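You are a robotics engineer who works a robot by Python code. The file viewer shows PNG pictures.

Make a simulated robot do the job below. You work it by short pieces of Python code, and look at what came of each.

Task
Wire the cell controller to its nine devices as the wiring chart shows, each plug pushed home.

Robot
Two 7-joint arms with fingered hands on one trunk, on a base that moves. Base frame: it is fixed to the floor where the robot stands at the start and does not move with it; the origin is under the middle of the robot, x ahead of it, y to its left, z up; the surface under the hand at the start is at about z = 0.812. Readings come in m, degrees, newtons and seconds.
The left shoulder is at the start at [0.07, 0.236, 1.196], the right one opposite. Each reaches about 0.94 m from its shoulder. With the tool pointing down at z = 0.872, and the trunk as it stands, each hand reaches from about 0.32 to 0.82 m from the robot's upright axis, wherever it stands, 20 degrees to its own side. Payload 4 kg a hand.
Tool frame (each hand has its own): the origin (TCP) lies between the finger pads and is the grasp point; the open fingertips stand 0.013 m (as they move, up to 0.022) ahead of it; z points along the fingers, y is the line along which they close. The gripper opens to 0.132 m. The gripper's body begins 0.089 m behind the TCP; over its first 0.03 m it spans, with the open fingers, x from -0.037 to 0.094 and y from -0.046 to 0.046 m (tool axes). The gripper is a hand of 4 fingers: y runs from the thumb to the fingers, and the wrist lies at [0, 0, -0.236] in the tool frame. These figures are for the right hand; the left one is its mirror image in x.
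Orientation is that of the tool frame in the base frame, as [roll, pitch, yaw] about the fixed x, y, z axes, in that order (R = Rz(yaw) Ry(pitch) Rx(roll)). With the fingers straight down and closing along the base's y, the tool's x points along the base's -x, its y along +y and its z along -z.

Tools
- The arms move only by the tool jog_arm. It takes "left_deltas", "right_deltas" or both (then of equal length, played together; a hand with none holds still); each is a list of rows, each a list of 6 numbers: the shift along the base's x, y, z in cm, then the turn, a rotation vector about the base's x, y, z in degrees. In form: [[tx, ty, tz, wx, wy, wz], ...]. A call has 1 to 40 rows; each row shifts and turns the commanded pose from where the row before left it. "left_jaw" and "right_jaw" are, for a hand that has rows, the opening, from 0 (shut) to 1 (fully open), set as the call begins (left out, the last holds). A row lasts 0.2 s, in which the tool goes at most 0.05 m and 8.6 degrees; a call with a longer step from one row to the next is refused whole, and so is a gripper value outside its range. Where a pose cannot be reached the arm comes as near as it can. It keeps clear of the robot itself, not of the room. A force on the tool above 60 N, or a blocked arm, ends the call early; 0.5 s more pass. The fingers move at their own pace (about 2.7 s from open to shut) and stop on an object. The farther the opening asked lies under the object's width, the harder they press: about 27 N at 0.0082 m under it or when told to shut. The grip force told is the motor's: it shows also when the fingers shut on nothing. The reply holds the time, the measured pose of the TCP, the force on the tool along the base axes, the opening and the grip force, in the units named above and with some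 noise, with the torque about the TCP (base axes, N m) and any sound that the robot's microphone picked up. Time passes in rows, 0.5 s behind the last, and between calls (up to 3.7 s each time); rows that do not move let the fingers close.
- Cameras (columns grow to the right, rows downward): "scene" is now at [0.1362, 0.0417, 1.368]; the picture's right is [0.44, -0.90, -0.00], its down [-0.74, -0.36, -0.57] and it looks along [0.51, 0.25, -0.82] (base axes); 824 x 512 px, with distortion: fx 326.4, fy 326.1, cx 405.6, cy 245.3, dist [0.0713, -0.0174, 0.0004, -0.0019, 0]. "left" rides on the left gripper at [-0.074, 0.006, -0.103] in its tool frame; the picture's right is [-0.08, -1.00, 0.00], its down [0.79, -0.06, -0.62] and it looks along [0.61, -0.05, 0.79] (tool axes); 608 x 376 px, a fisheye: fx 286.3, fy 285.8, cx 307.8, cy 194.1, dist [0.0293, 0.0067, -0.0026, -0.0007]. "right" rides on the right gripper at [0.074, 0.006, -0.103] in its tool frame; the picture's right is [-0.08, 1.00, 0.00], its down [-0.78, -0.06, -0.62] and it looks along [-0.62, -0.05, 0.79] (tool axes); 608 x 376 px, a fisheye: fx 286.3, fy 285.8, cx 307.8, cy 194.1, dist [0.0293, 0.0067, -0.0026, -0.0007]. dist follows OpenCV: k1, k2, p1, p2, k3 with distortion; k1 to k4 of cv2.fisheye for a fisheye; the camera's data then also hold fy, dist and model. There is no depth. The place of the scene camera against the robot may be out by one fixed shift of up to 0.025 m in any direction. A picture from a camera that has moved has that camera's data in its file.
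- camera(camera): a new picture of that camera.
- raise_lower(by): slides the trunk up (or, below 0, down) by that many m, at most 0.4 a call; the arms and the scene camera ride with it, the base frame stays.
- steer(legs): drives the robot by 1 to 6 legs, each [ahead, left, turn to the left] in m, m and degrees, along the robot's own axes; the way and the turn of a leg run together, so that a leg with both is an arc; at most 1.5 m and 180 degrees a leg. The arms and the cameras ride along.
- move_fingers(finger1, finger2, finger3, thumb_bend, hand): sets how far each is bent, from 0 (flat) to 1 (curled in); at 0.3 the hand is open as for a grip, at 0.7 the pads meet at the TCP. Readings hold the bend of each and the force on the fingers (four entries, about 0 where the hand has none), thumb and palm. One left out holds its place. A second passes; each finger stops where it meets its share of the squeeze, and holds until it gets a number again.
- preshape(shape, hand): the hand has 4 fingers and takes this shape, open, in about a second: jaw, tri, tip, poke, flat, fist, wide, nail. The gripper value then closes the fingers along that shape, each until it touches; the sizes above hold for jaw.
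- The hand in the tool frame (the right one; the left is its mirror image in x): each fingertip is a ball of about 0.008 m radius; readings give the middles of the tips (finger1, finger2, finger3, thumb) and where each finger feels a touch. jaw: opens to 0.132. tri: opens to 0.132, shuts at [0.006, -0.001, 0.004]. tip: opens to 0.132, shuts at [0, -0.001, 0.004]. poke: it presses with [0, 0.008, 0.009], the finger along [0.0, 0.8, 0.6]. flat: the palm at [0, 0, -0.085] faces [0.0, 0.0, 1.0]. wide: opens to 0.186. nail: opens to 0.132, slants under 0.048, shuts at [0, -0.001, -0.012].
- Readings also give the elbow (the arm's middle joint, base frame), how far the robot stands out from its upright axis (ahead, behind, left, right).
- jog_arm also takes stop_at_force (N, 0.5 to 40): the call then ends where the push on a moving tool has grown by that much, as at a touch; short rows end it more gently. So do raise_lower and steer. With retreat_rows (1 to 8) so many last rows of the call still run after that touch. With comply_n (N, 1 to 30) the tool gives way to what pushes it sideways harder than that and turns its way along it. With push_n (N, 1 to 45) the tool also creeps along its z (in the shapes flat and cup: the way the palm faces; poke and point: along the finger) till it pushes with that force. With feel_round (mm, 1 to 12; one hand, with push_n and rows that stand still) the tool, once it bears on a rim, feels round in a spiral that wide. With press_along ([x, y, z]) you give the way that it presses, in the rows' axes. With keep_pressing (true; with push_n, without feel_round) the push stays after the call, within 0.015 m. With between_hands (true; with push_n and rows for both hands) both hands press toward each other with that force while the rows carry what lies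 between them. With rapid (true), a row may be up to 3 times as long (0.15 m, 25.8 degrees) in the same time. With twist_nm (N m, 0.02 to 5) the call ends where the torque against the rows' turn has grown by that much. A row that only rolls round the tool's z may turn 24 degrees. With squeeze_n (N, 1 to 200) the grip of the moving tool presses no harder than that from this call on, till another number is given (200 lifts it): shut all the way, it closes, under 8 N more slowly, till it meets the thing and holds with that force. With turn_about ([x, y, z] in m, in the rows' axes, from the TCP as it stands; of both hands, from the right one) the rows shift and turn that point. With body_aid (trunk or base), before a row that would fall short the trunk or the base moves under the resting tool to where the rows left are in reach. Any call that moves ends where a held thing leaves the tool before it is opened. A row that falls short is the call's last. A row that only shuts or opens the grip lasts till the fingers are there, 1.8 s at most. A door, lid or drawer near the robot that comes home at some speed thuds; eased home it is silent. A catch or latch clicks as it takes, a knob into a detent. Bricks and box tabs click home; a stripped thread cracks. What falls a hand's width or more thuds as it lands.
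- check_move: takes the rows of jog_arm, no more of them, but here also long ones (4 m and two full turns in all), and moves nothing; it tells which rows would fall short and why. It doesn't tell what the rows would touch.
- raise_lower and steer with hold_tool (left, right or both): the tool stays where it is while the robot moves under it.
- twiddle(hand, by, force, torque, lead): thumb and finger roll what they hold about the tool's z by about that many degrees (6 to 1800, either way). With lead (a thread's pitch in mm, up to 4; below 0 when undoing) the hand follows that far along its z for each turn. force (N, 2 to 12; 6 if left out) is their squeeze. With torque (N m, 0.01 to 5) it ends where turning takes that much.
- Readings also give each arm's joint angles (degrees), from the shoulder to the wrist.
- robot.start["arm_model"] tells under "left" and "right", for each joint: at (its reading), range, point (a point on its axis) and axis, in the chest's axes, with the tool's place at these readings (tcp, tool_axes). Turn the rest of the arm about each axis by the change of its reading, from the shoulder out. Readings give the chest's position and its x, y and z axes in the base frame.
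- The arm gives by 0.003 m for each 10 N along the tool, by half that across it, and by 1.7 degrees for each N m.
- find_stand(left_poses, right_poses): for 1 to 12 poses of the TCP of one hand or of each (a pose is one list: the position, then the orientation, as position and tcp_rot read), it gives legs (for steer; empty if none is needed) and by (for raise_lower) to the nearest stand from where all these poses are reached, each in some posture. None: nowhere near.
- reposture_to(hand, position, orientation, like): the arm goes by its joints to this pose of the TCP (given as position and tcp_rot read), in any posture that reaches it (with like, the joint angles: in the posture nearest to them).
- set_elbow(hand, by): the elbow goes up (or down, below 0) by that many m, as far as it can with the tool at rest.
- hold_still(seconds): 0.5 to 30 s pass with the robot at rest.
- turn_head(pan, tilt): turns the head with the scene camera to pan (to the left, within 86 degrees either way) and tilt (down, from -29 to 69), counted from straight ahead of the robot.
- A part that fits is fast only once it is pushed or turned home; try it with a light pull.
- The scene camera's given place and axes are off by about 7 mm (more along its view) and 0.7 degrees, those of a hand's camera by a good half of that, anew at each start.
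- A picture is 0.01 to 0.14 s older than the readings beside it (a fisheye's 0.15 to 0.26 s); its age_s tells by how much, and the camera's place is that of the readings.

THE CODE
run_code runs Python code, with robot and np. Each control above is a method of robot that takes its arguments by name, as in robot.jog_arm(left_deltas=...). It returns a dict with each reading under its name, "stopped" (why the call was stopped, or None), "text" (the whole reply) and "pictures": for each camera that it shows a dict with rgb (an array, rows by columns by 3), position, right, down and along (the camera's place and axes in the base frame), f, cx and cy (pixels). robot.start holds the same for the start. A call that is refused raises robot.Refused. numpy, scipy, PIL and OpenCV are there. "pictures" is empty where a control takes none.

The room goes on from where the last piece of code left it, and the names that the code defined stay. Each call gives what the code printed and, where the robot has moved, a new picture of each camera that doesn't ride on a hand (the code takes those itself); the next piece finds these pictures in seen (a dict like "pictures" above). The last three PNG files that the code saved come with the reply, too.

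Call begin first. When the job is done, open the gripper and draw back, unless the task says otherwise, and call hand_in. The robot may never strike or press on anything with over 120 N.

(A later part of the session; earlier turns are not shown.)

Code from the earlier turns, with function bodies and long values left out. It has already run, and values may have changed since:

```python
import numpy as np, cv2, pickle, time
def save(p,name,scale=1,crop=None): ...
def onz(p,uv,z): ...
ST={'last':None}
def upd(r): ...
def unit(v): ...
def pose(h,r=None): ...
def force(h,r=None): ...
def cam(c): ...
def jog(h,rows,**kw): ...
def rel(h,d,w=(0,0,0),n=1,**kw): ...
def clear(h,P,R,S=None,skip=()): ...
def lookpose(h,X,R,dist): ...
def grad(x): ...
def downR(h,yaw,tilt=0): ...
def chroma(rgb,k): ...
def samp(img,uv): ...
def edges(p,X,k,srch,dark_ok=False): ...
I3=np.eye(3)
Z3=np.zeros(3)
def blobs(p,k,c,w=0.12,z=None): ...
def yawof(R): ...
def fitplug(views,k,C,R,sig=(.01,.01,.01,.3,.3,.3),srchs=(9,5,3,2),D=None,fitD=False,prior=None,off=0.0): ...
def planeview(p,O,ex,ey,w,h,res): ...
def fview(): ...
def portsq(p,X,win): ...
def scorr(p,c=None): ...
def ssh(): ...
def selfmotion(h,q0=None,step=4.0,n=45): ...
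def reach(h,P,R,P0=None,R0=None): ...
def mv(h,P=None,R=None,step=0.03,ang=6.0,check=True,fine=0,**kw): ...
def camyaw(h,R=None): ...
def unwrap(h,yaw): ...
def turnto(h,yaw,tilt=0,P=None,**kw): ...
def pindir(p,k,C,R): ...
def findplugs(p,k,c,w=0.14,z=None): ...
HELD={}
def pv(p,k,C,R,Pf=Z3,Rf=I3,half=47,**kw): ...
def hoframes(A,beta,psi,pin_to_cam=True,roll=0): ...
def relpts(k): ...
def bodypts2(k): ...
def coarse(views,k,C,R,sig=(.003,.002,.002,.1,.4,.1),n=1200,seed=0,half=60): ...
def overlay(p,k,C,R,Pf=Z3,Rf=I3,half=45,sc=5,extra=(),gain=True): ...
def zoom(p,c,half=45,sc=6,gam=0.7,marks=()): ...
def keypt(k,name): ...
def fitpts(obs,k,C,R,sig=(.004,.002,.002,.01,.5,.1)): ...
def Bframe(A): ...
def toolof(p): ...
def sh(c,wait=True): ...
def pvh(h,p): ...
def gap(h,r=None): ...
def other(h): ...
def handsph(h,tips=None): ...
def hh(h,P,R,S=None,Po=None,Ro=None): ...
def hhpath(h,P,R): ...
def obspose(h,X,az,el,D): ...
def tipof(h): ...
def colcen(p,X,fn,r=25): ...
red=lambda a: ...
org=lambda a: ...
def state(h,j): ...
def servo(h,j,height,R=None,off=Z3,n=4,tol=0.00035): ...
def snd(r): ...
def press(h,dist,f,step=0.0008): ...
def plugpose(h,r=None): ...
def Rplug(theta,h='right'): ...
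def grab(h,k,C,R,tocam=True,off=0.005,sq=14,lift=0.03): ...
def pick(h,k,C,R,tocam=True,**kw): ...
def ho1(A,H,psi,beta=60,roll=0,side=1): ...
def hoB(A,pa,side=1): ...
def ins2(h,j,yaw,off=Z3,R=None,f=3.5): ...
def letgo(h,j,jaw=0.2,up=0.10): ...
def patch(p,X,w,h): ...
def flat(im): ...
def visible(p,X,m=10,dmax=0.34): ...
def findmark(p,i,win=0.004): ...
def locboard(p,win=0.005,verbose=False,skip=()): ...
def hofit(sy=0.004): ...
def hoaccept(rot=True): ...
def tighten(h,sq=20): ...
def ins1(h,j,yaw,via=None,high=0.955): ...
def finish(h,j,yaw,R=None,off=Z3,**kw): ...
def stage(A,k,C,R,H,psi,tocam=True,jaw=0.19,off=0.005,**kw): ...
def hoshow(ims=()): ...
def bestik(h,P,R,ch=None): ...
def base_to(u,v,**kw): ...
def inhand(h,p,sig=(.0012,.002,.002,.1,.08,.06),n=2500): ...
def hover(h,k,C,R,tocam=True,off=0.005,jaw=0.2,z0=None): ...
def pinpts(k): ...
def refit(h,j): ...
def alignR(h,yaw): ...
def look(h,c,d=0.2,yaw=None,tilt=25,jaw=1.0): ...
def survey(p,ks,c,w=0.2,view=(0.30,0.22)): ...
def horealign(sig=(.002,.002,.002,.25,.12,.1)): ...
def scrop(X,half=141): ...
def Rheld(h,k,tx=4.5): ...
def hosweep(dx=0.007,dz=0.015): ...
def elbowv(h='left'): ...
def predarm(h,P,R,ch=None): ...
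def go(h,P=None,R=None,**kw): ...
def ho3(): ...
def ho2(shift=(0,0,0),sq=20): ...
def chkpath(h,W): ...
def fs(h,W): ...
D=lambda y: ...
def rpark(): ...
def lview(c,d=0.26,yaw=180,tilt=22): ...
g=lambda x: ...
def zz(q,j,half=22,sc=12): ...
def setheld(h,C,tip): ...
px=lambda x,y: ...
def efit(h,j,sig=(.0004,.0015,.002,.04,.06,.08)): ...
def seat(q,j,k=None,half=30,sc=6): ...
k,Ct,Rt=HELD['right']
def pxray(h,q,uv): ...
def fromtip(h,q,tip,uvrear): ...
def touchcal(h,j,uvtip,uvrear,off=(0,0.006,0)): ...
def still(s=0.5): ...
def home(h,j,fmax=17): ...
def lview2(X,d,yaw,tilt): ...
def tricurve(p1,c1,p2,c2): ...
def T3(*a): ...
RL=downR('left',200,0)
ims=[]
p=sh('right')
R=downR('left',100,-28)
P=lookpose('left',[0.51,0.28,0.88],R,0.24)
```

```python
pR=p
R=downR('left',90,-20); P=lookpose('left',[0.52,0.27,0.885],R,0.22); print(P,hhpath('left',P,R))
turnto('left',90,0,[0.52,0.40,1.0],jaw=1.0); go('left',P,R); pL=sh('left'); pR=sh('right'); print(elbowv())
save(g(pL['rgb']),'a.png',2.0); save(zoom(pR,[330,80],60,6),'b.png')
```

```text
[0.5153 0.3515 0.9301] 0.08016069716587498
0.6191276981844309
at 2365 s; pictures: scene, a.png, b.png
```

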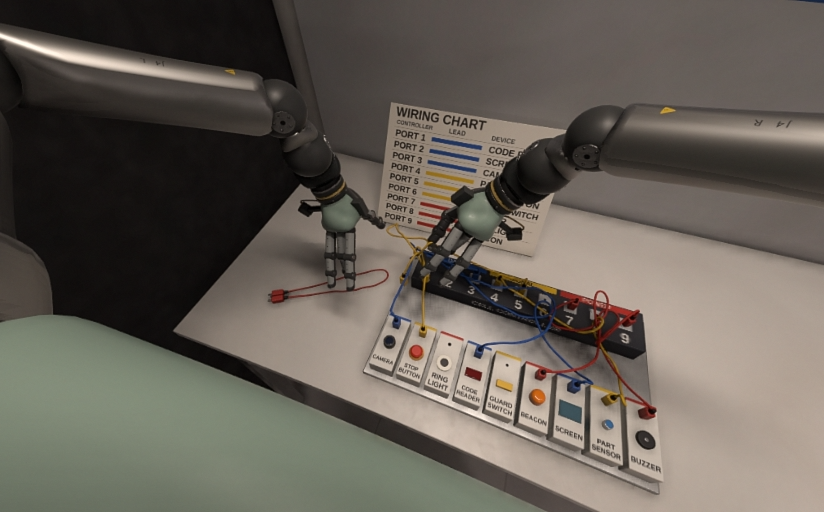

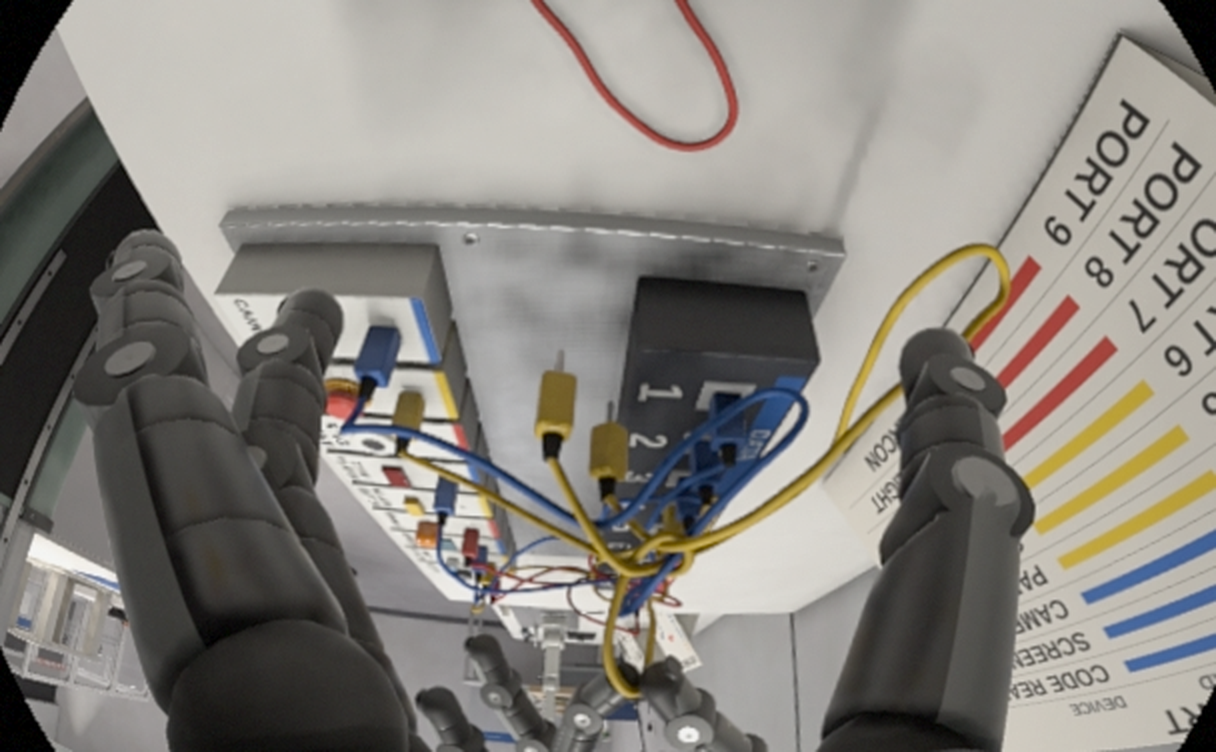

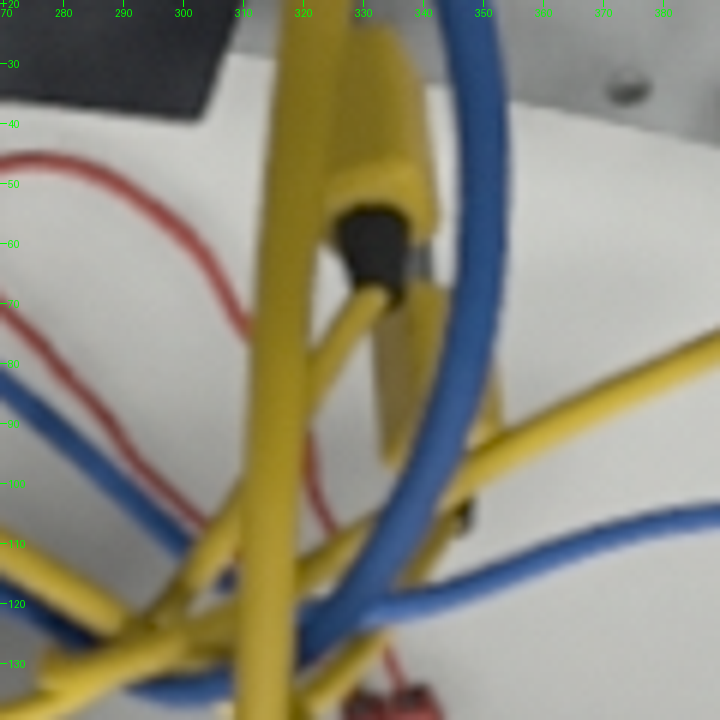

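```python
Ye=T3((pL,[276,228.5]),(pR,[346,106])); Xe=T3((pL,[303.5,246]),(pR,[332.5,68])); Yt=T3((pL,[280.5,175.5]),(pR,[339.5,56]))
Kn=T3((pL,[335,275]),(pR,[292,125]))
Rv=np.array([[0,0,-1.],[1,0,0],[0,-1,0]]).T
CY,RY=coarse([(pL,Z3,I3)],'y',Ye-[0,0,0.022],Rv,sig=(.002,.001,.002,.6,.06,.06),n=2500,half=45); CX,RX=coarse([(pL,Z3,I3)],'y',Xe-[0,0,0.022],Rv,sig=(.002,.001,.002,.6,.06,.06),n=2500,half=45)
print(CY,RY[:,0],RY[:,1],CX,RX[:,0],RX[:,1])
save(np.hstack([overlay(pL,'y',CY,RY,half=45,sc=5),overlay(pL,'y',CX,RX,half=45,sc=5)]),'a.png')
S=handsph('left',[[-0.023,0.1,-0.01],[0,0.024,0.005],[0.023,0.1,-0.01],[0,-0.024,0.004]])
for yaw in (60,75,90):
  for tilt in (-40,-50):
    R=downR('left',yaw,tilt); G=CY-R@[0,0,0.005]; print(yaw,tilt,clear('left',G,R,S),hh('left',G,R,S).__round__(3),predarm('left',G,R)[0].round(3),reach('left',G,R)[0])
```

```text
[0.4956 0.2581 0.9148] 0.8
[0.5181 0.2204 0.9119] 0.9
[0.4958 0.2571 0.8654] 0.1
[0.5407 0.2433 0.9436] 1.9
[0.4955 0.2582 0.8925] [ 0.0165  0.0551 -0.9983] [ 0.9893 -0.1454  0.0083] [0.5186 0.2203 0.8924] [-0.0065  0.0391 -0.9992] [ 0.7963 -0.6042 -0.0289]
60 -40 (0.0263, 'cplugs', [0.0, -0.046, -0.025]) 0.052 0.61 True
60 -50 (0.0257, 'cplugs', [0.0, -0.046, -0.025]) 0.062 0.615 True
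75 -40 (0.0263, 'ctrl', [0.0, -0.024, 0.004]) 0.063 0.615 True
75 -50 (0.0262, 'ctrl', [0.0, -0.024, 0.004]) 0.071 0.62 True
90 -40 (0.0195, 'knobs', [-0.023, 0.1, -0.01]) 0.071 0.623 True
90 -50 (0.0171, 'knobs', [-0.023, 0.1, -0.01]) 0.08 0.632 True
at 2365 s; pictures: scene, a.png
```

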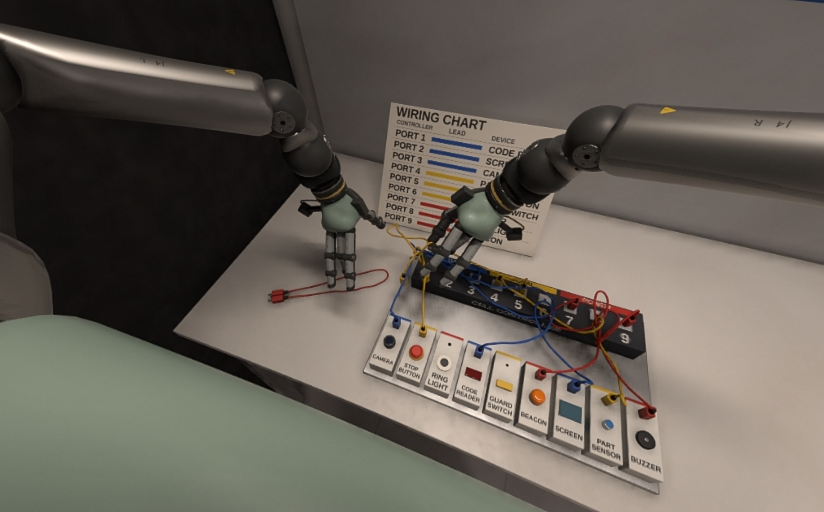

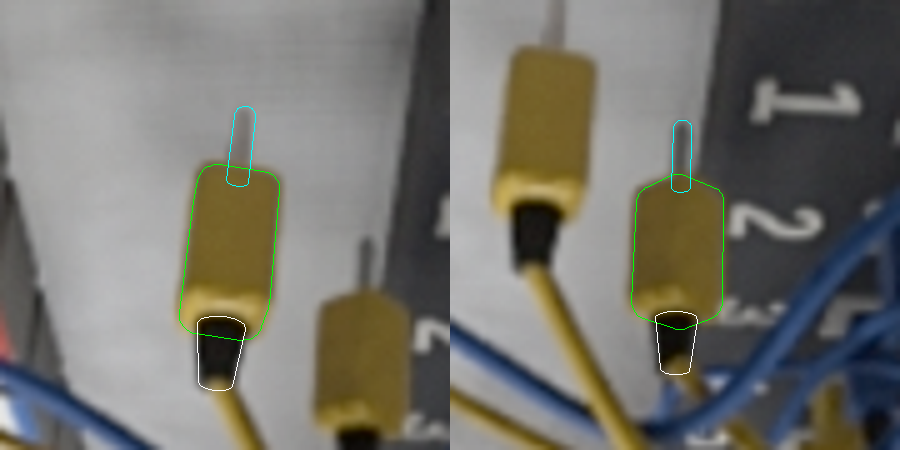

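```python
def airgrab(h,C,R,jaw=0.24,back=0.07,sq=12):
    G=C-R@[0,-0.001,0.0045]; P1=G-R[:,2]*back; assert hhpath(h,P1,R)>0.02
    go(h,P1,R,jaw=jaw,step=0.02); go(h,G-R[:,2]*0.025,R,step=0.01,fine=1); p=sh(h)
    return G,p
R=downR('left',78,-45); G,p=airgrab('left',CY,R)
C1,R1=coarse([(p,Z3,I3),(sh('right'),Z3,I3)][:1],'y',CY,RY,sig=(.002,.0007,.002,.2,.05,.05),n=1500,half=55); print(C1-CY)
save(pv(p,'y',C1,R1),'a.png',1.2)
```

```text
[-0.      0.0003 -0.0013]
at 2370 s; pictures: scene, a.png
```

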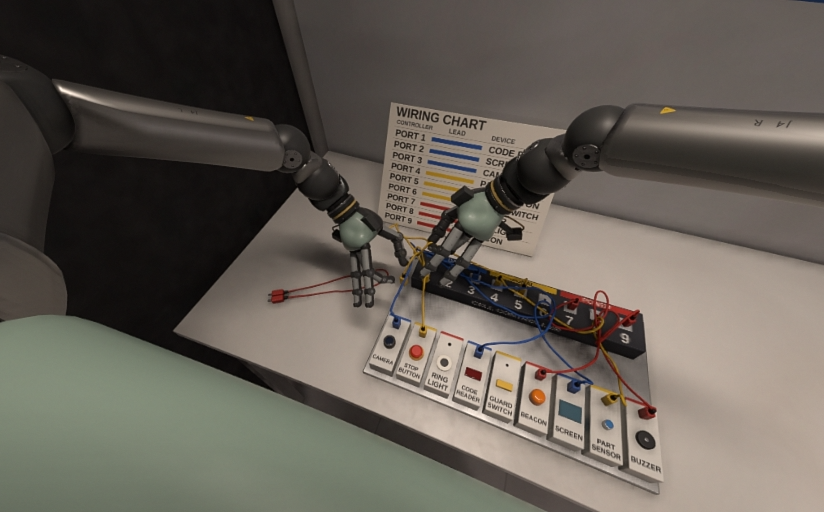

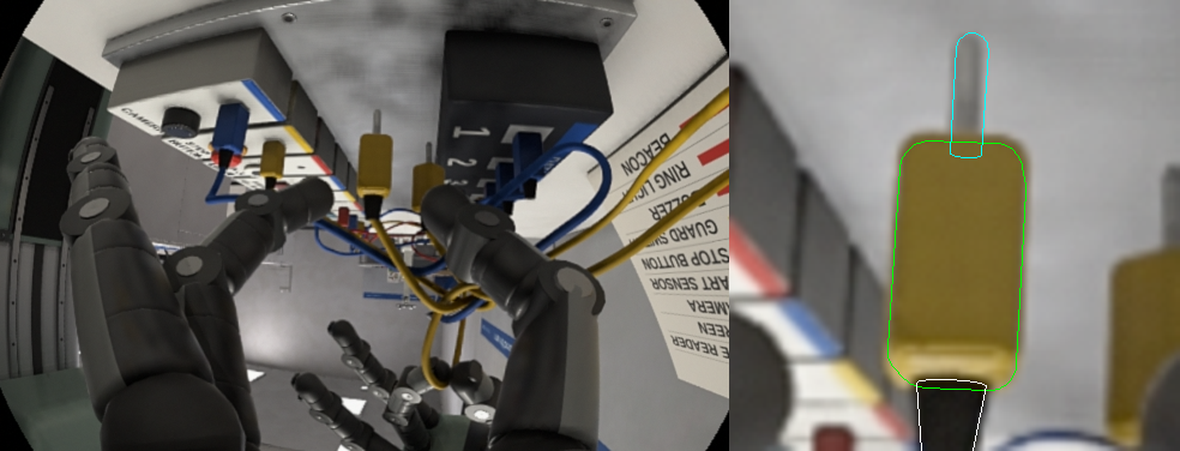

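```python
def airclose(h,G,p,sq=12):
    r=rel(h,G-p['tool'][0],n=7,stop_at_force=2.5); r=jog(h,[[0]*6]*8,jaw=0.02,squeeze_n=sq); print('grip',round(gap(h),4),r[h+'_finger forces'])
    assert 0.0235<gap(h)<0.033
    upd(robot.move_fingers(hand=h,finger1=0,finger3=0))
airclose('left',G+[0,0,-0.001],p)
p2=sh('left')
r=rel('left',[-0.03,0.07,-0.01],n=14,stop_at_force=2.5); print(r['stopped'],force('left'))
go('left',[0.425,0.385,0.86],downR('left',100,10),step=0.008,ang=3); print(force('left'),elbowv())
p3=sh('left'); pR=sh('right'); save(np.hstack([g(p2['rgb']),g(p3['rgb'])]),'a.png'); save(g(pR['rgb']),'b.png',1.5)
```

```text
grip 0.0272 [0.0, 11.1, 0.1, 0.1, 11.2, 0.0]
None [0.4826 0.1308 0.9   ]
[ 0.5783 -1.5217  0.6   ] 0.5630798555795102
at 2387 s; pictures: scene, a.png, b.png
```

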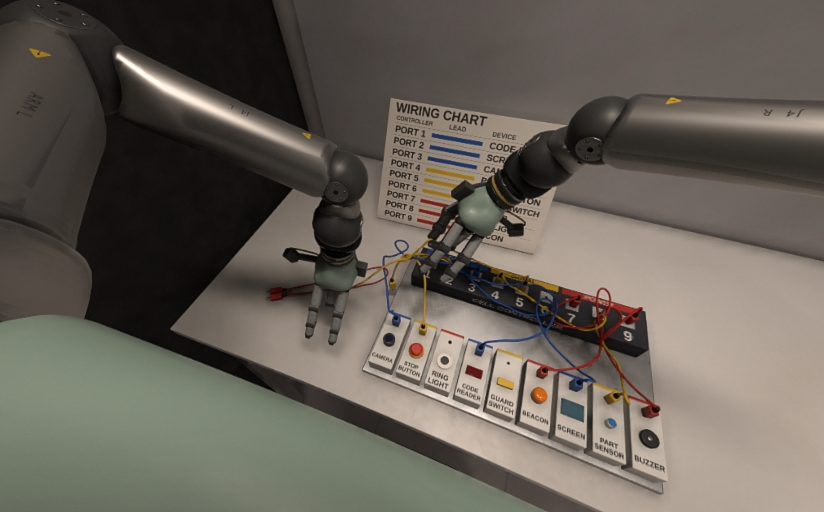

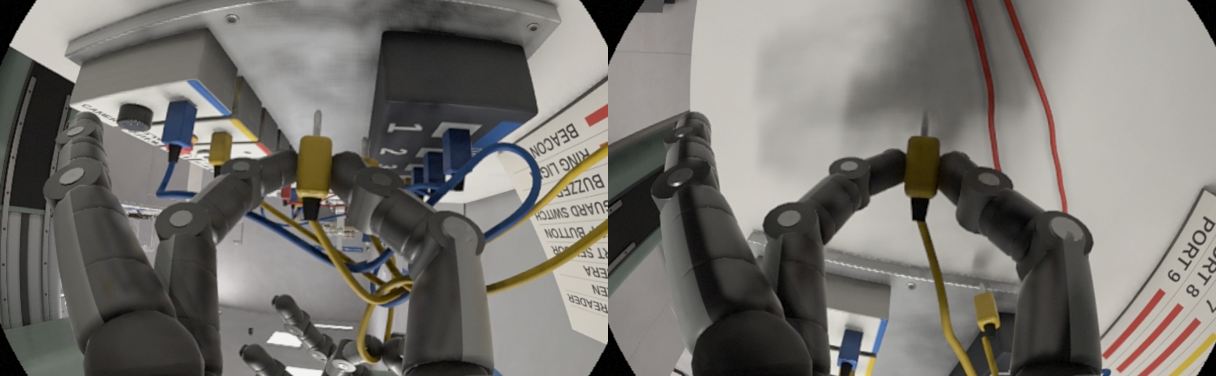

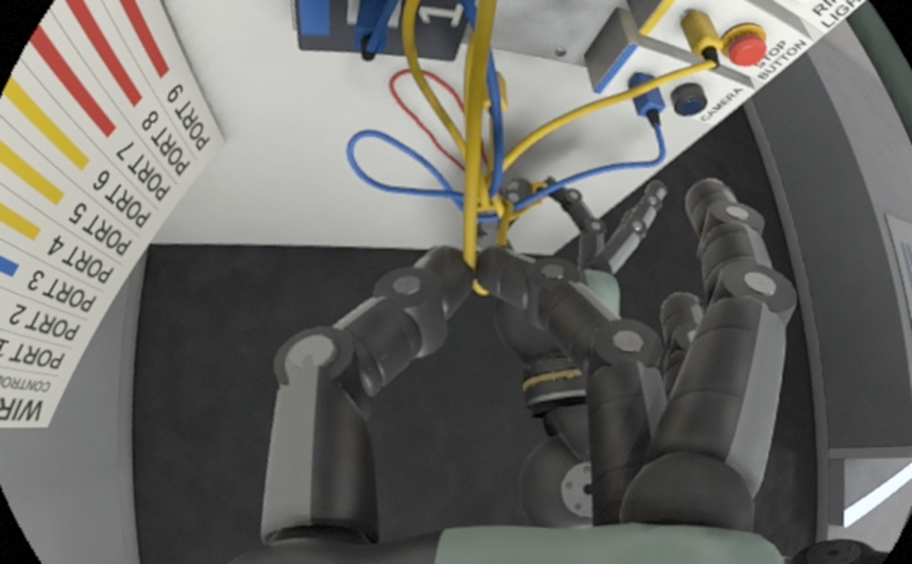

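```python
r=rel('left',[-0.005,0.02,-0.025],n=10,stop_at_force=2.5); still(); print(r['stopped'],force('left'),force('right'))
r=rel('left',[0.006,-0.012,-0.012],n=8,stop_at_force=3); still(); print(r['stopped'],force('left'),pose('left')[0])
jog('left',[[0]*6]*6,jaw=0.3); r=rel('left',[0,0.01,0.03],n=6,stop_at_force=2.5); r=rel('left',[0.02,0.01,0.07],n=6,stop_at_force=2.5)
R=downR('left',90,-15); P=lookpose('left',[0.50,0.29,0.87],R,0.22); go('left',P,R,jaw=1.0); jog('left',[[0]*6]*3); pL=sh('left'); pR=sh('right'); print(elbowv())
save(g(pL['rgb']),'a.png',2.0); save(zoom(pR,[320,80],80,4),'b.png')
```

```text
None [ 0.7961 -0.7581  0.43  ] [-0.7473  0.4481 -1.43  ]
None [ 0.4878 -0.7215  0.4   ] [0.4262 0.3939 0.8225]
0.6284422488696061
at 2404 s; pictures: scene, a.png, b.png
```

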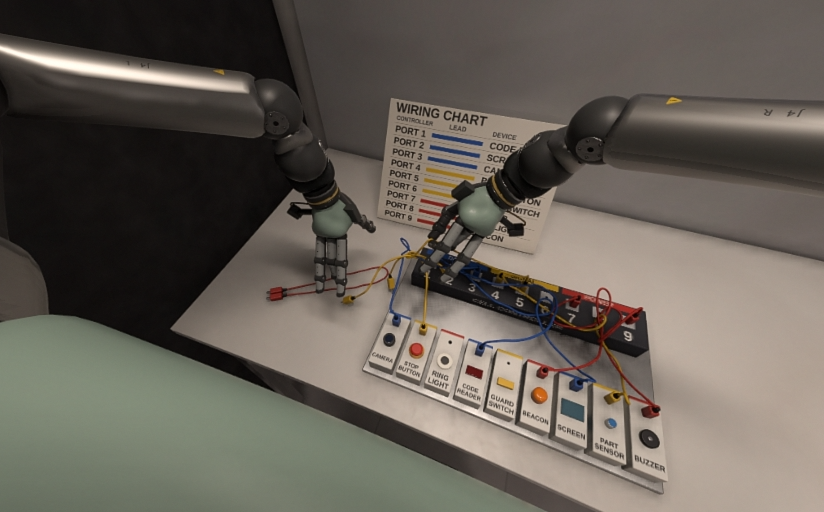

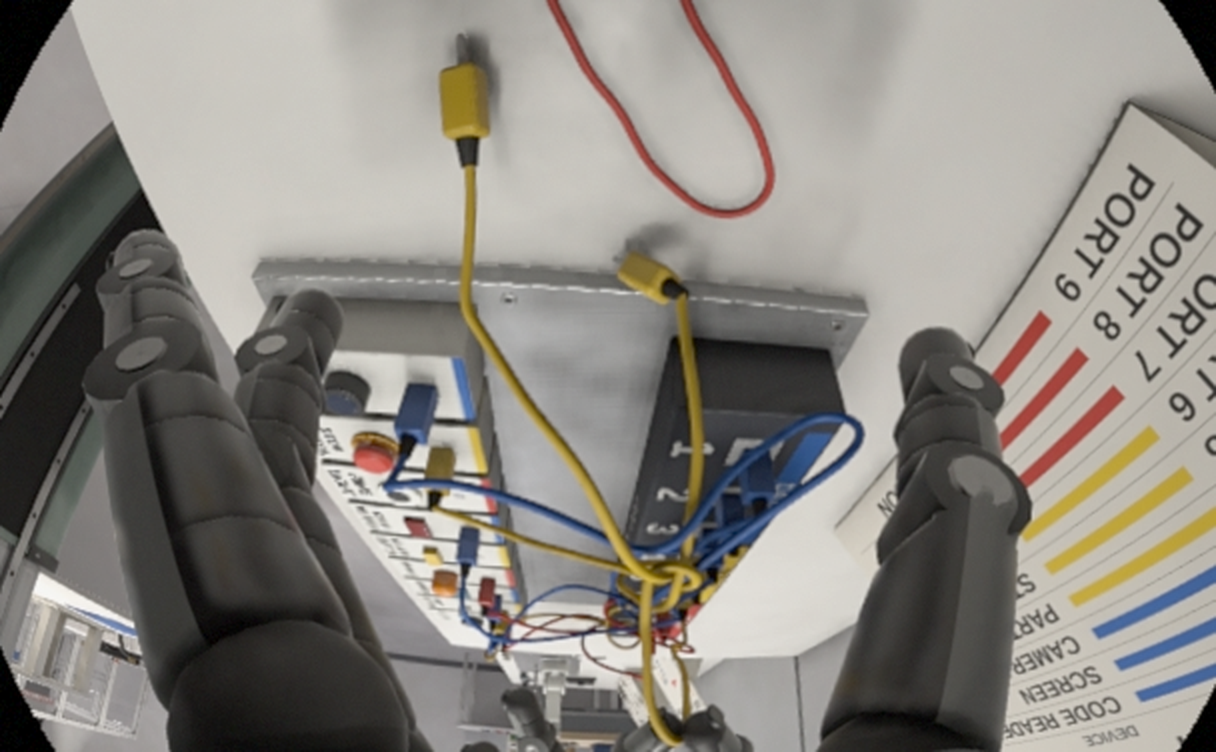

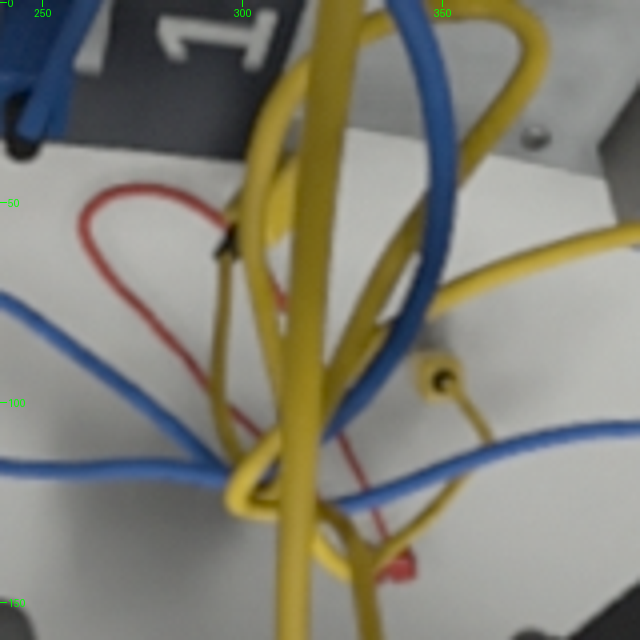

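```python
Xe=T3((pL,[342,145.5]),(pR,[296,61])); Xt=onz(pL,[308,127],0.8017)[0]; print(Xt,np.linalg.norm(Xt-Xe))
d=unit(Xt-Xe); yv=unit(np.cross([0,0,1],d)); R0=np.array([d,yv,np.cross(d,yv)]).T
CX,RX=coarse([(pL,Z3,I3)],'y',Xe+d*0.0222,R0,sig=(.0015,.0015,.0015,.5,.08,.08),n=2500,half=45); print(CX,RX[:,0],RX[:,1],yawof(RX))
save(np.hstack([overlay(pL,'y',CX,RX,half=45,sc=5),overlay(pR,'y',CX,RX,half=45,sc=5)]),'a.png')
for yaw in (20,35,50,65):
  for tilt in (0,-25):
    R=downR('left',yaw,tilt); G=CX-R@[0,0,0.0045]; print(yaw,tilt,clear('left',G,R,S),hh('left',G,R,S).__round__(3),predarm('left',G,R)[0].round(3),np.abs(R[:,1]@RX).round(2))
```

```text
[0.5233 0.3042 0.8352] 0.8
[0.4971 0.2926 0.8017] 0.04408801604675845
[0.5101 0.2969 0.82  ] [-0.6561 -0.2766 -0.7022] [ 0.5521 -0.8103 -0.1966] -157.13613364788765
20 0 (-0.0062, 'ctrl', [0.0, -0.057, -0.04]) 0.028 0.613 [0.04 0.95 0.31]
20 -25 (-0.0111, 'ctrl', [0.0, -0.057, -0.04]) 0.056 0.615 [0.04 0.95 0.31]
35 0 (-0.0082, 'ctrl', [0.0, -0.046, -0.025]) 0.029 0.609 [0.15 0.98 0.13]
35 -25 (-0.0074, 'ctrl', [0.0, -0.057, -0.04]) 0.07 0.613 [0.15 0.98 0.13]
50 0 (-0.0062, 'ctrl', [0.0, -0.057, -0.04]) 0.03 0.607 [0.32 0.94 0.06]
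50 -25 (0.0021, 'plate', [0.0, -0.024, 0.004]) 0.079 0.613 [0.32 0.94 0.06]
65 0 (0.004, 'plate', [0.0, -0.024, 0.004]) 0.031 0.602 [0.48 0.84 0.25]
65 -25 (0.0041, 'plate', [0.0, -0.024, 0.004]) 0.087 0.614 [0.48 0.84 0.25]
at 2404 s; pictures: a.png
```

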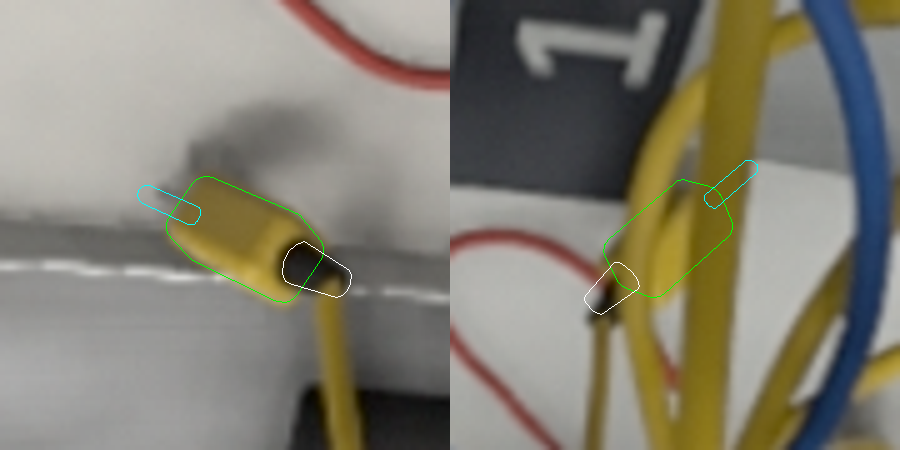

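```python
R=downR('left',62,-30); Cg=CX-RX[:,0]*0.004
print(clear('left',Cg-R@[0,0,0.0045],R,S))
G=Cg-R@[0,-0.001,0.0045]; go('left',G-R[:,2]*0.07,R,jaw=0.22,step=0.02); go('left',G-R[:,2]*0.025,R,step=0.01,fine=1,mind=0.004); p=sh('left')
C1,R1=coarse([(p,Z3,I3),(pL,Z3,I3)],'y',CX,RX,sig=(.002,.002,.002,.2,.08,.08),n=2000,half=55); print(C1-CX,R1[:,0])
save(pv(p,'y',C1,R1),'a.png',1.2)
```

```text
(0.0065, 'plate', [0.0, -0.024, 0.004])
[-0.0007  0.0027  0.0027] [-0.5952 -0.3118 -0.7407]
at 2409 s; pictures: scene, a.png
```

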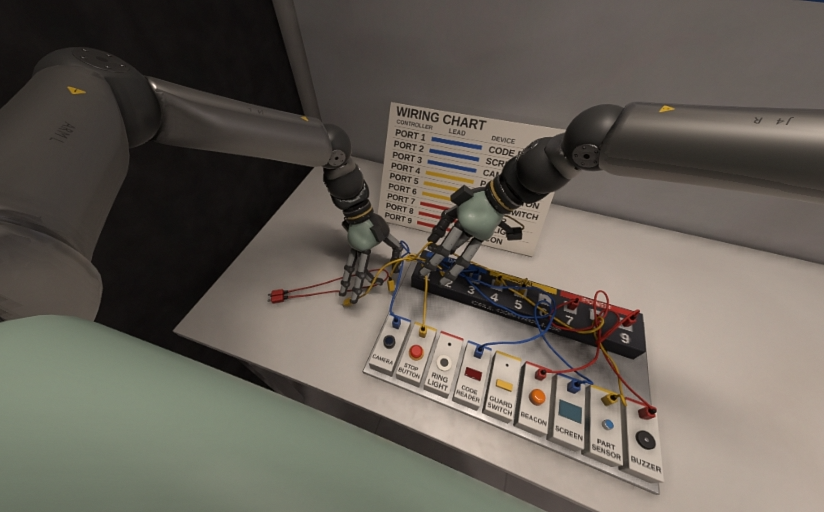

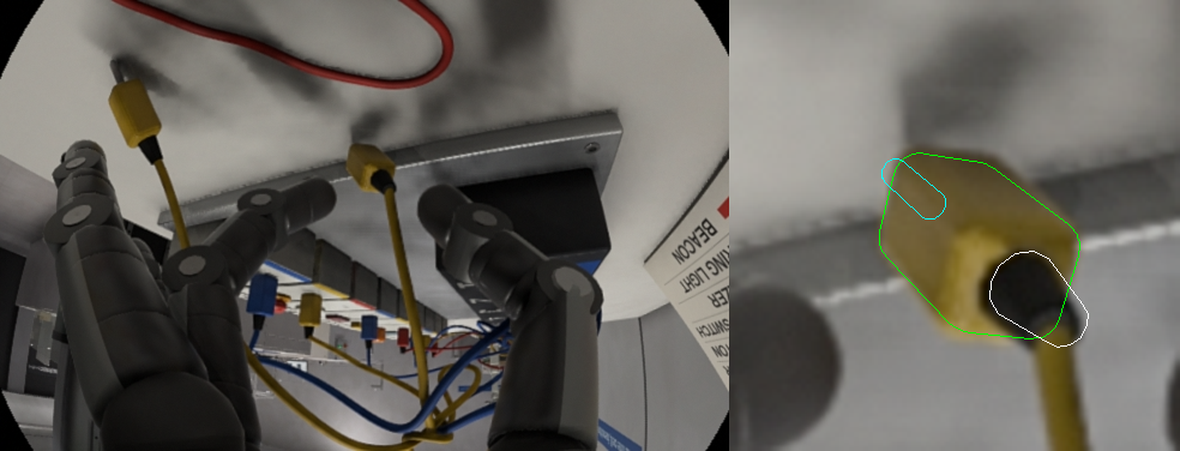

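```python
G2=G+(C1-CX)*0.7; airclose('left',G2,p,sq=20); p2=sh('left')
r=rel('left',[0.005,0.03,0.035],n=10,stop_at_force=3); print(r['stopped'],force('left'))
p3=sh('left'); HELD['left']=['y',np.array([0,0,0.008]),Rheld('left','y',3)]
Ct,Rt=coarse([(p3,*p3['tool'])],'y',HELD['left'][1],HELD['left'][2],sig=(.002,.0015,.003,.2,.3,.15),n=4000); HELD['left']=['y',Ct,Rt]; print(Ct,Rt[:,0],Rt[:,1],ST['last'].get('left_touch'))
save(pv(p3,*HELD['left'],*p3['tool']),'a.png',1.2)
```

```text
grip 0.0223 [2.8, 15.8, 0.0, 0.1, 15.7, 0.1]
Traceback (most recent call last):
  File "code226", line 1, in <module>
    G2=G+(C1-CX)*0.7; airclose('left',G2,p,sq=20); p2=sh('left')
                      ~~~~~~~~^^^^^^^^^^^^^^^^^^^
  File "code222", line 3, in airclose
    assert 0.0235<gap(h)<0.033
           ^^^^^^^^^^^^^^^^^^^
AssertionError
at 2413 s; pictures: scene
```

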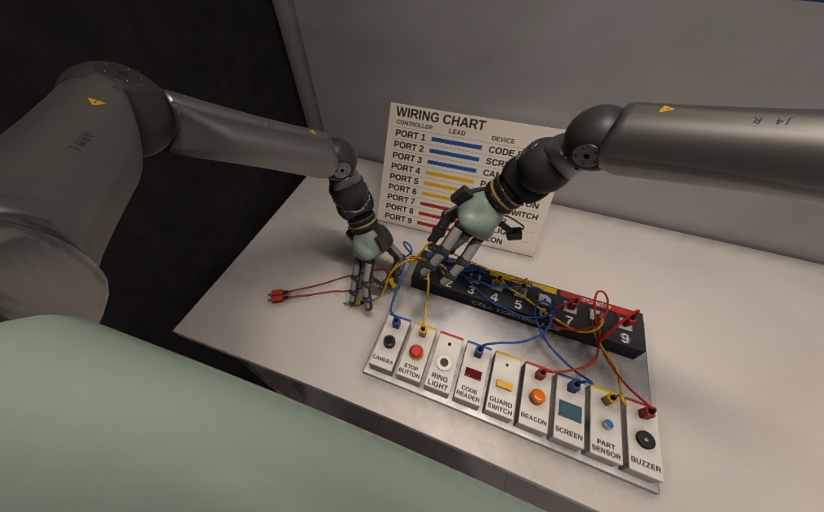

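```python
upd(robot.move_fingers(hand='left',finger1=0,finger3=0)); p2=sh('left'); r=ST['last']; print(gap('left'),r['left_finger forces'],r.get('left_touch'),force('left'))
save(np.hstack([g(p2['rgb']),zoom(p2,[314,165],47,4)]),'a.png',1.3)
```

```text
0.02148185280649693 [0.2, 16.2, 0.0, 0.1, 16.1, 0.1] [None, [-0.0003, 0.0052, 0.0044], None, [-0.0001, -0.0095, 0.002]] [ 0.3955 -0.0067  0.49  ]
at 2419 s; pictures: scene, a.png
```

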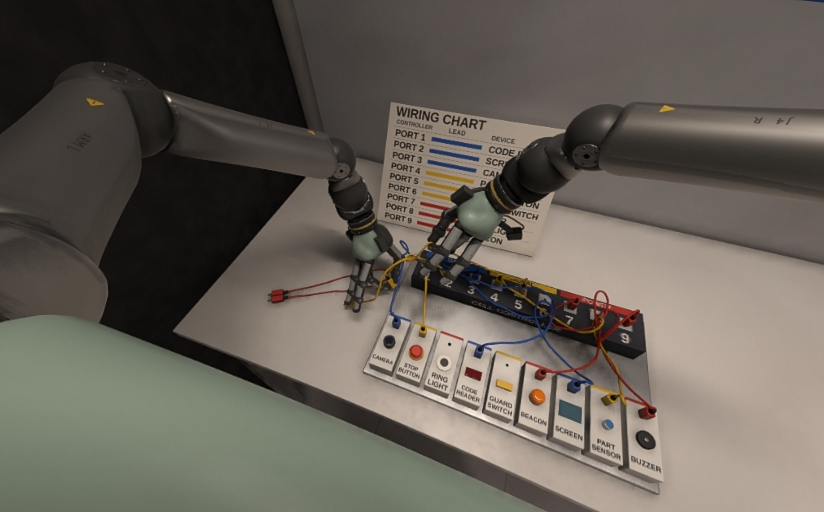

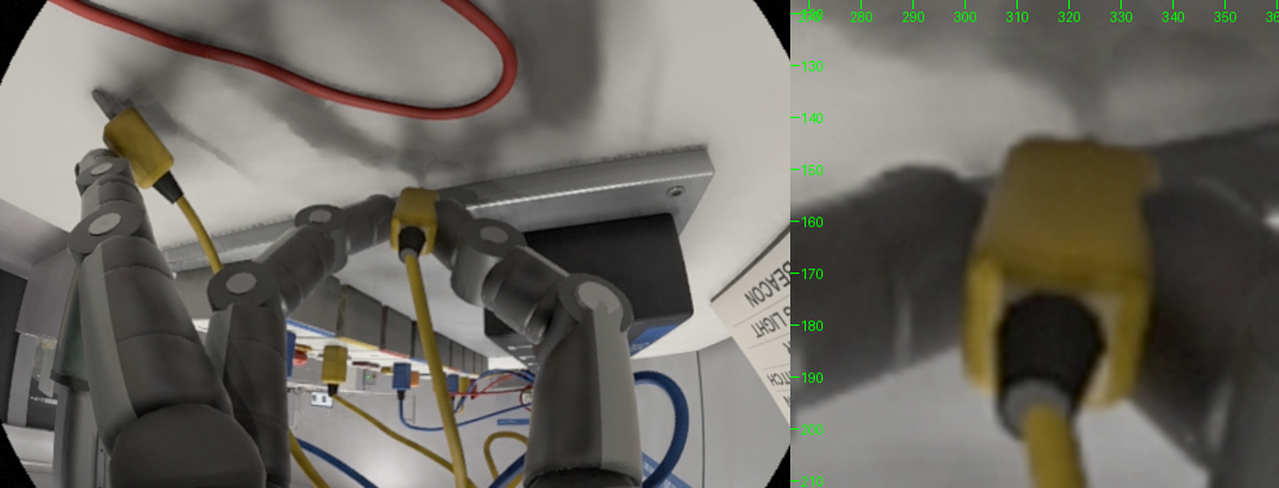

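```python
P,R=p2['tool']
Ct,Rt=coarse([(p2,P,R),(sh('right'),P,R)][:1],'y',np.array([-0.004,-0.002,0.006]),Rheld('left','y',6),sig=(.003,.0015,.003,.2,.3,.15),n=5000); print(Ct,Rt[:,0],Rt[:,1],(P+R@(Ct+Rt@keypt('y','tip'))))
o1=overlay(p2,'y',Ct,Rt,P,R,half=47,sc=4)
jog('left',[[0]*6]*4,jaw=0.17); pa_=sh('left'); pr_=sh('right')
C1,R1=coarse([(pa_,Z3,I3),(pr_,Z3,I3)],'y',P+R@Ct,R@Rt,sig=(.003,.003,.003,.4,.2,.2),n=5000,half=55); P,R=pa_['tool']; print('free',R.T@(C1-P),R.T@R1[:,0])
save(np.hstack([o1,overlay(pa_,'y',C1,R1,half=47,sc=4),overlay(pr_,'y',C1,R1,half=47,sc=4)]),'a.png')
```

```text
[-0.0021 -0.0025  0.0024] [ 0.0712 -0.1487  0.9863] [0.1348 0.9812 0.1382] [0.5123 0.2864 0.8031]
free [-0.0022 -0.0011  0.004 ] [ 0.0453 -0.1549  0.9869]
at 2429 s; pictures: scene, a.png
```

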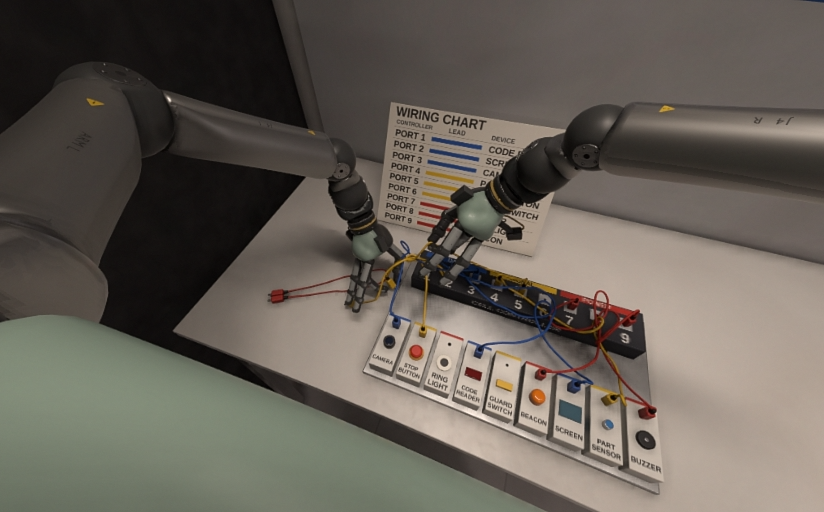

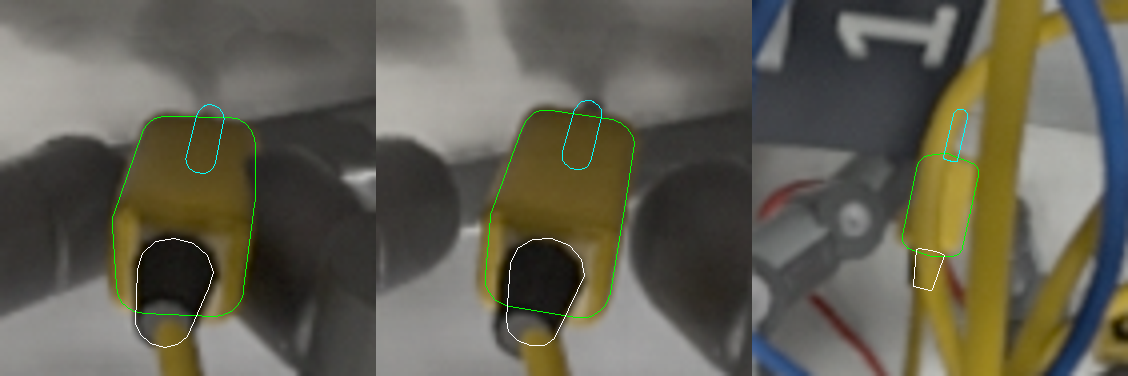

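```python
r=rel('left',R@[-0.0032,-0.0005,-0.0035],n=3); p=sh('left'); print(R.T@(p['tool'][0]-P))
r=jog('left',[[0]*6]*8,jaw=0.025,squeeze_n=20); print(gap('left'),r['left_finger forces'],r.get('left_touch')); upd(robot.move_fingers(hand='left',finger1=0,finger3=0))
r=rel('left',[0.003,0.02,0.03],n=8,stop_at_force=3); print(r['stopped'],force('left'),gap('left'))
p3=sh('left'); pr_=sh('right'); P,R=p3['tool']
Ct,Rt=coarse([(p3,P,R),(pr_,P,R)],'y',np.array([0,0,0.008]),Rheld('left','y',6),sig=(.002,.0015,.003,.15,.15,.12),n=4000); HELD['left']=['y',Ct,Rt]; print(Ct,Rt[:,0],Rt[:,1],gap('left'))
save(np.hstack([pv(p3,*HELD['left'],P,R),overlay(pr_,'y',Ct,Rt,P,R,half=47,sc=4)]),'a.png',1.0)
```

```text
[-0.0026 -0.0012 -0.0042]
0.02611110874704481 [1.9, 18.2, 0.0, 0.0, 18.3, 0.0] [[-0.0257, 0.0908, 0.003], [0.0, 0.0076, 0.0042], None, [-0.0002, -0.0059, 0.0034]]
None [ 0.3697  0.9291 -0.4   ] 0.02611110874704481
[0.0016 0.0006 0.007 ] [ 0.1005 -0.1467  0.9841] [-0.0041  0.989   0.1479] 0.02611110874704481
at 2437 s; pictures: scene, a.png
```

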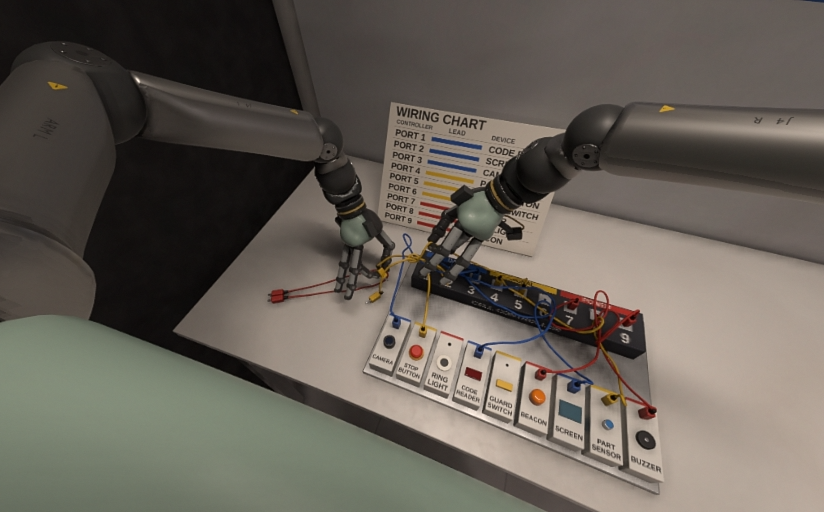

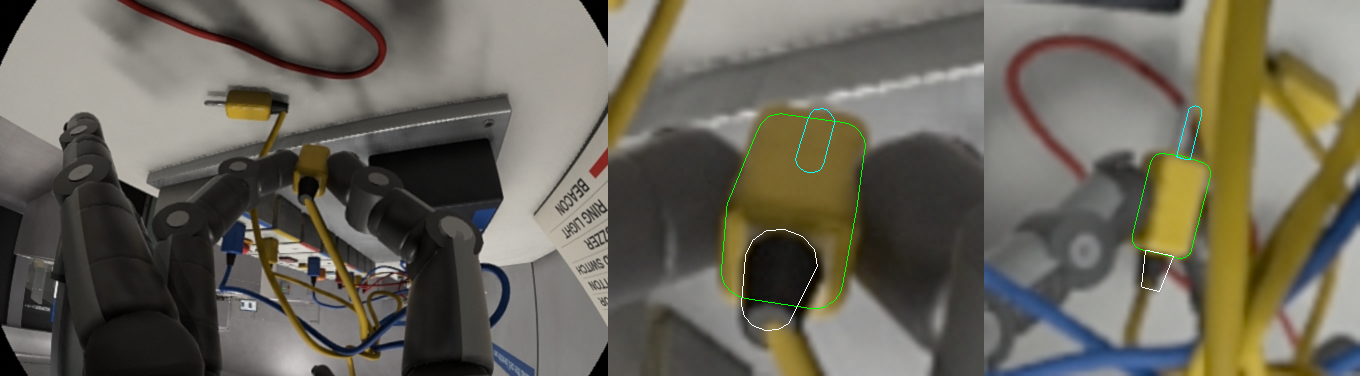

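```python
ims=[]; go('left',[0.535,0.35,0.88],downR('left',65,-5),step=0.008,ang=4)
for i in range(3):
    r=rel('left',[0.005,0.04,0.008],n=10,stop_at_force=3); p=sh('right'); print(bool(r['stopped']),force('left').round(1),force('right').round(1),pose('left')[0],elbowv().round(3)); ims.append(zoom(p,[320,80],80,3))
    if r['stopped'] or np.linalg.norm(force('left'))>3: break
save(np.hstack(ims),'a.png')
```

```text
False [-0.1 -0.8 -0.1] [-0.  -0.2 -0.6] [0.5401 0.3892 0.887 ] 0.576
False [ 0.1 -1.1 -0.2] [ 0.3  0.1 -0.6] [0.545  0.4283 0.8956] 0.593
False [-0.1 -0.7 -0.4] [-0.  -0.2 -0.7] [0.5516 0.4687 0.903 ] 0.605
at 2448 s; pictures: scene, a.png
```

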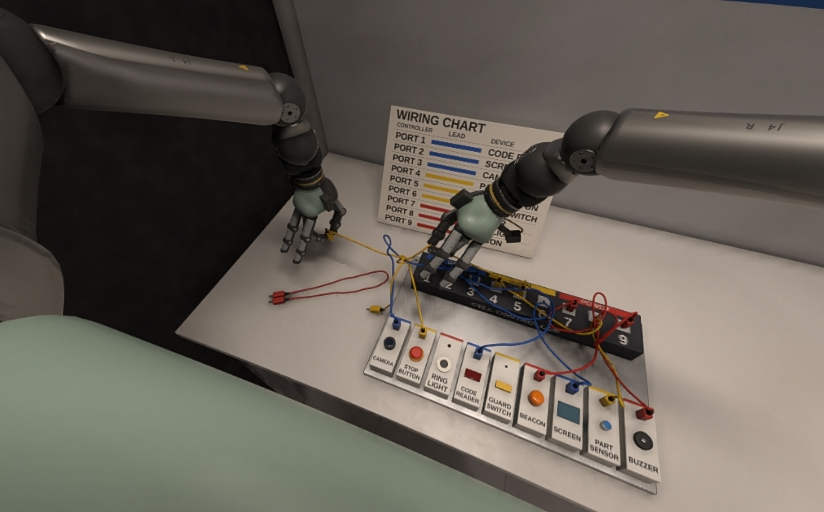

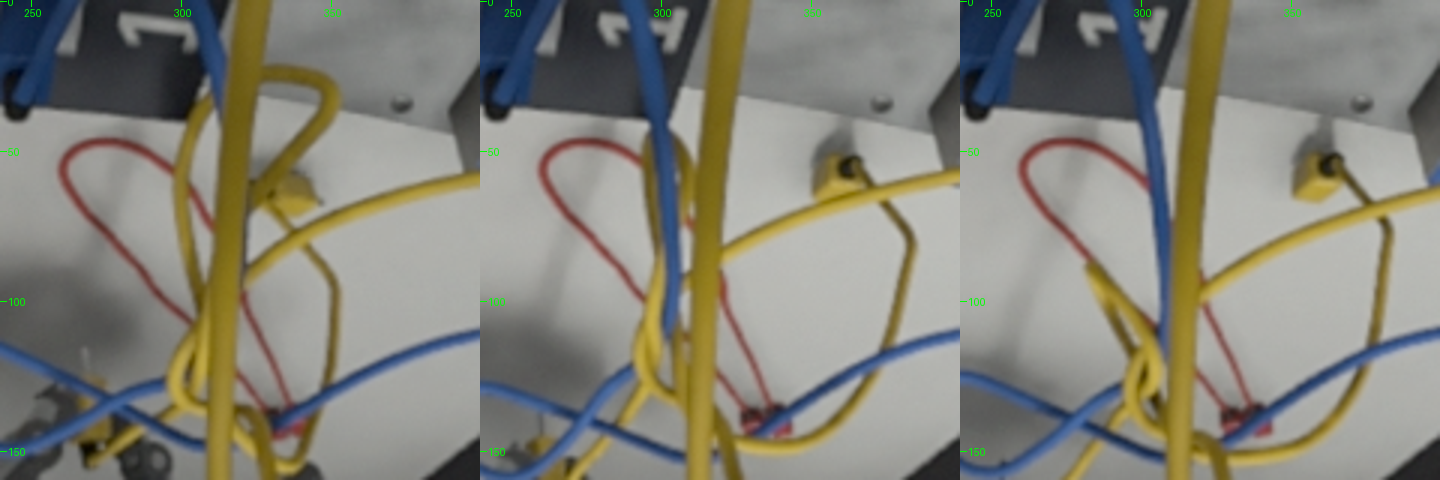

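```python
r=rel('left',[0.003,0.025,0.003],n=7,stop_at_force=2.5); p=sh('right'); print(bool(r['stopped']),force('left').round(1)); a=zoom(p,[320,80],80,3)
go('left',[0.55,0.45,0.91],step=0.01)
go('right',[0.505,0.215,0.925],downR('right',-73,-10),step=0.008,ang=3); p=sh('right'); print(force('right'),force('left'))
jog('right',[[0]*6]*5,jaw=0.3); r=rel('right',[0,-0.005,0.08],n=12,stop_at_force=2); print(r['stopped']); p2=sh('right')
go('right',[0.48,0.05,1.08],downR('right',-60)); 
save(np.hstack([g(p['rgb']),g(p2['rgb'])]),'a.png'); print(gap('left'))
```

```text
False [-0.6 -1.9  0.3]
[ 0.1635 -0.022  -0.2   ] [0.2464 0.3217 0.08  ]
None
0.02611110874704481
at 2463 s; pictures: scene, a.png
```

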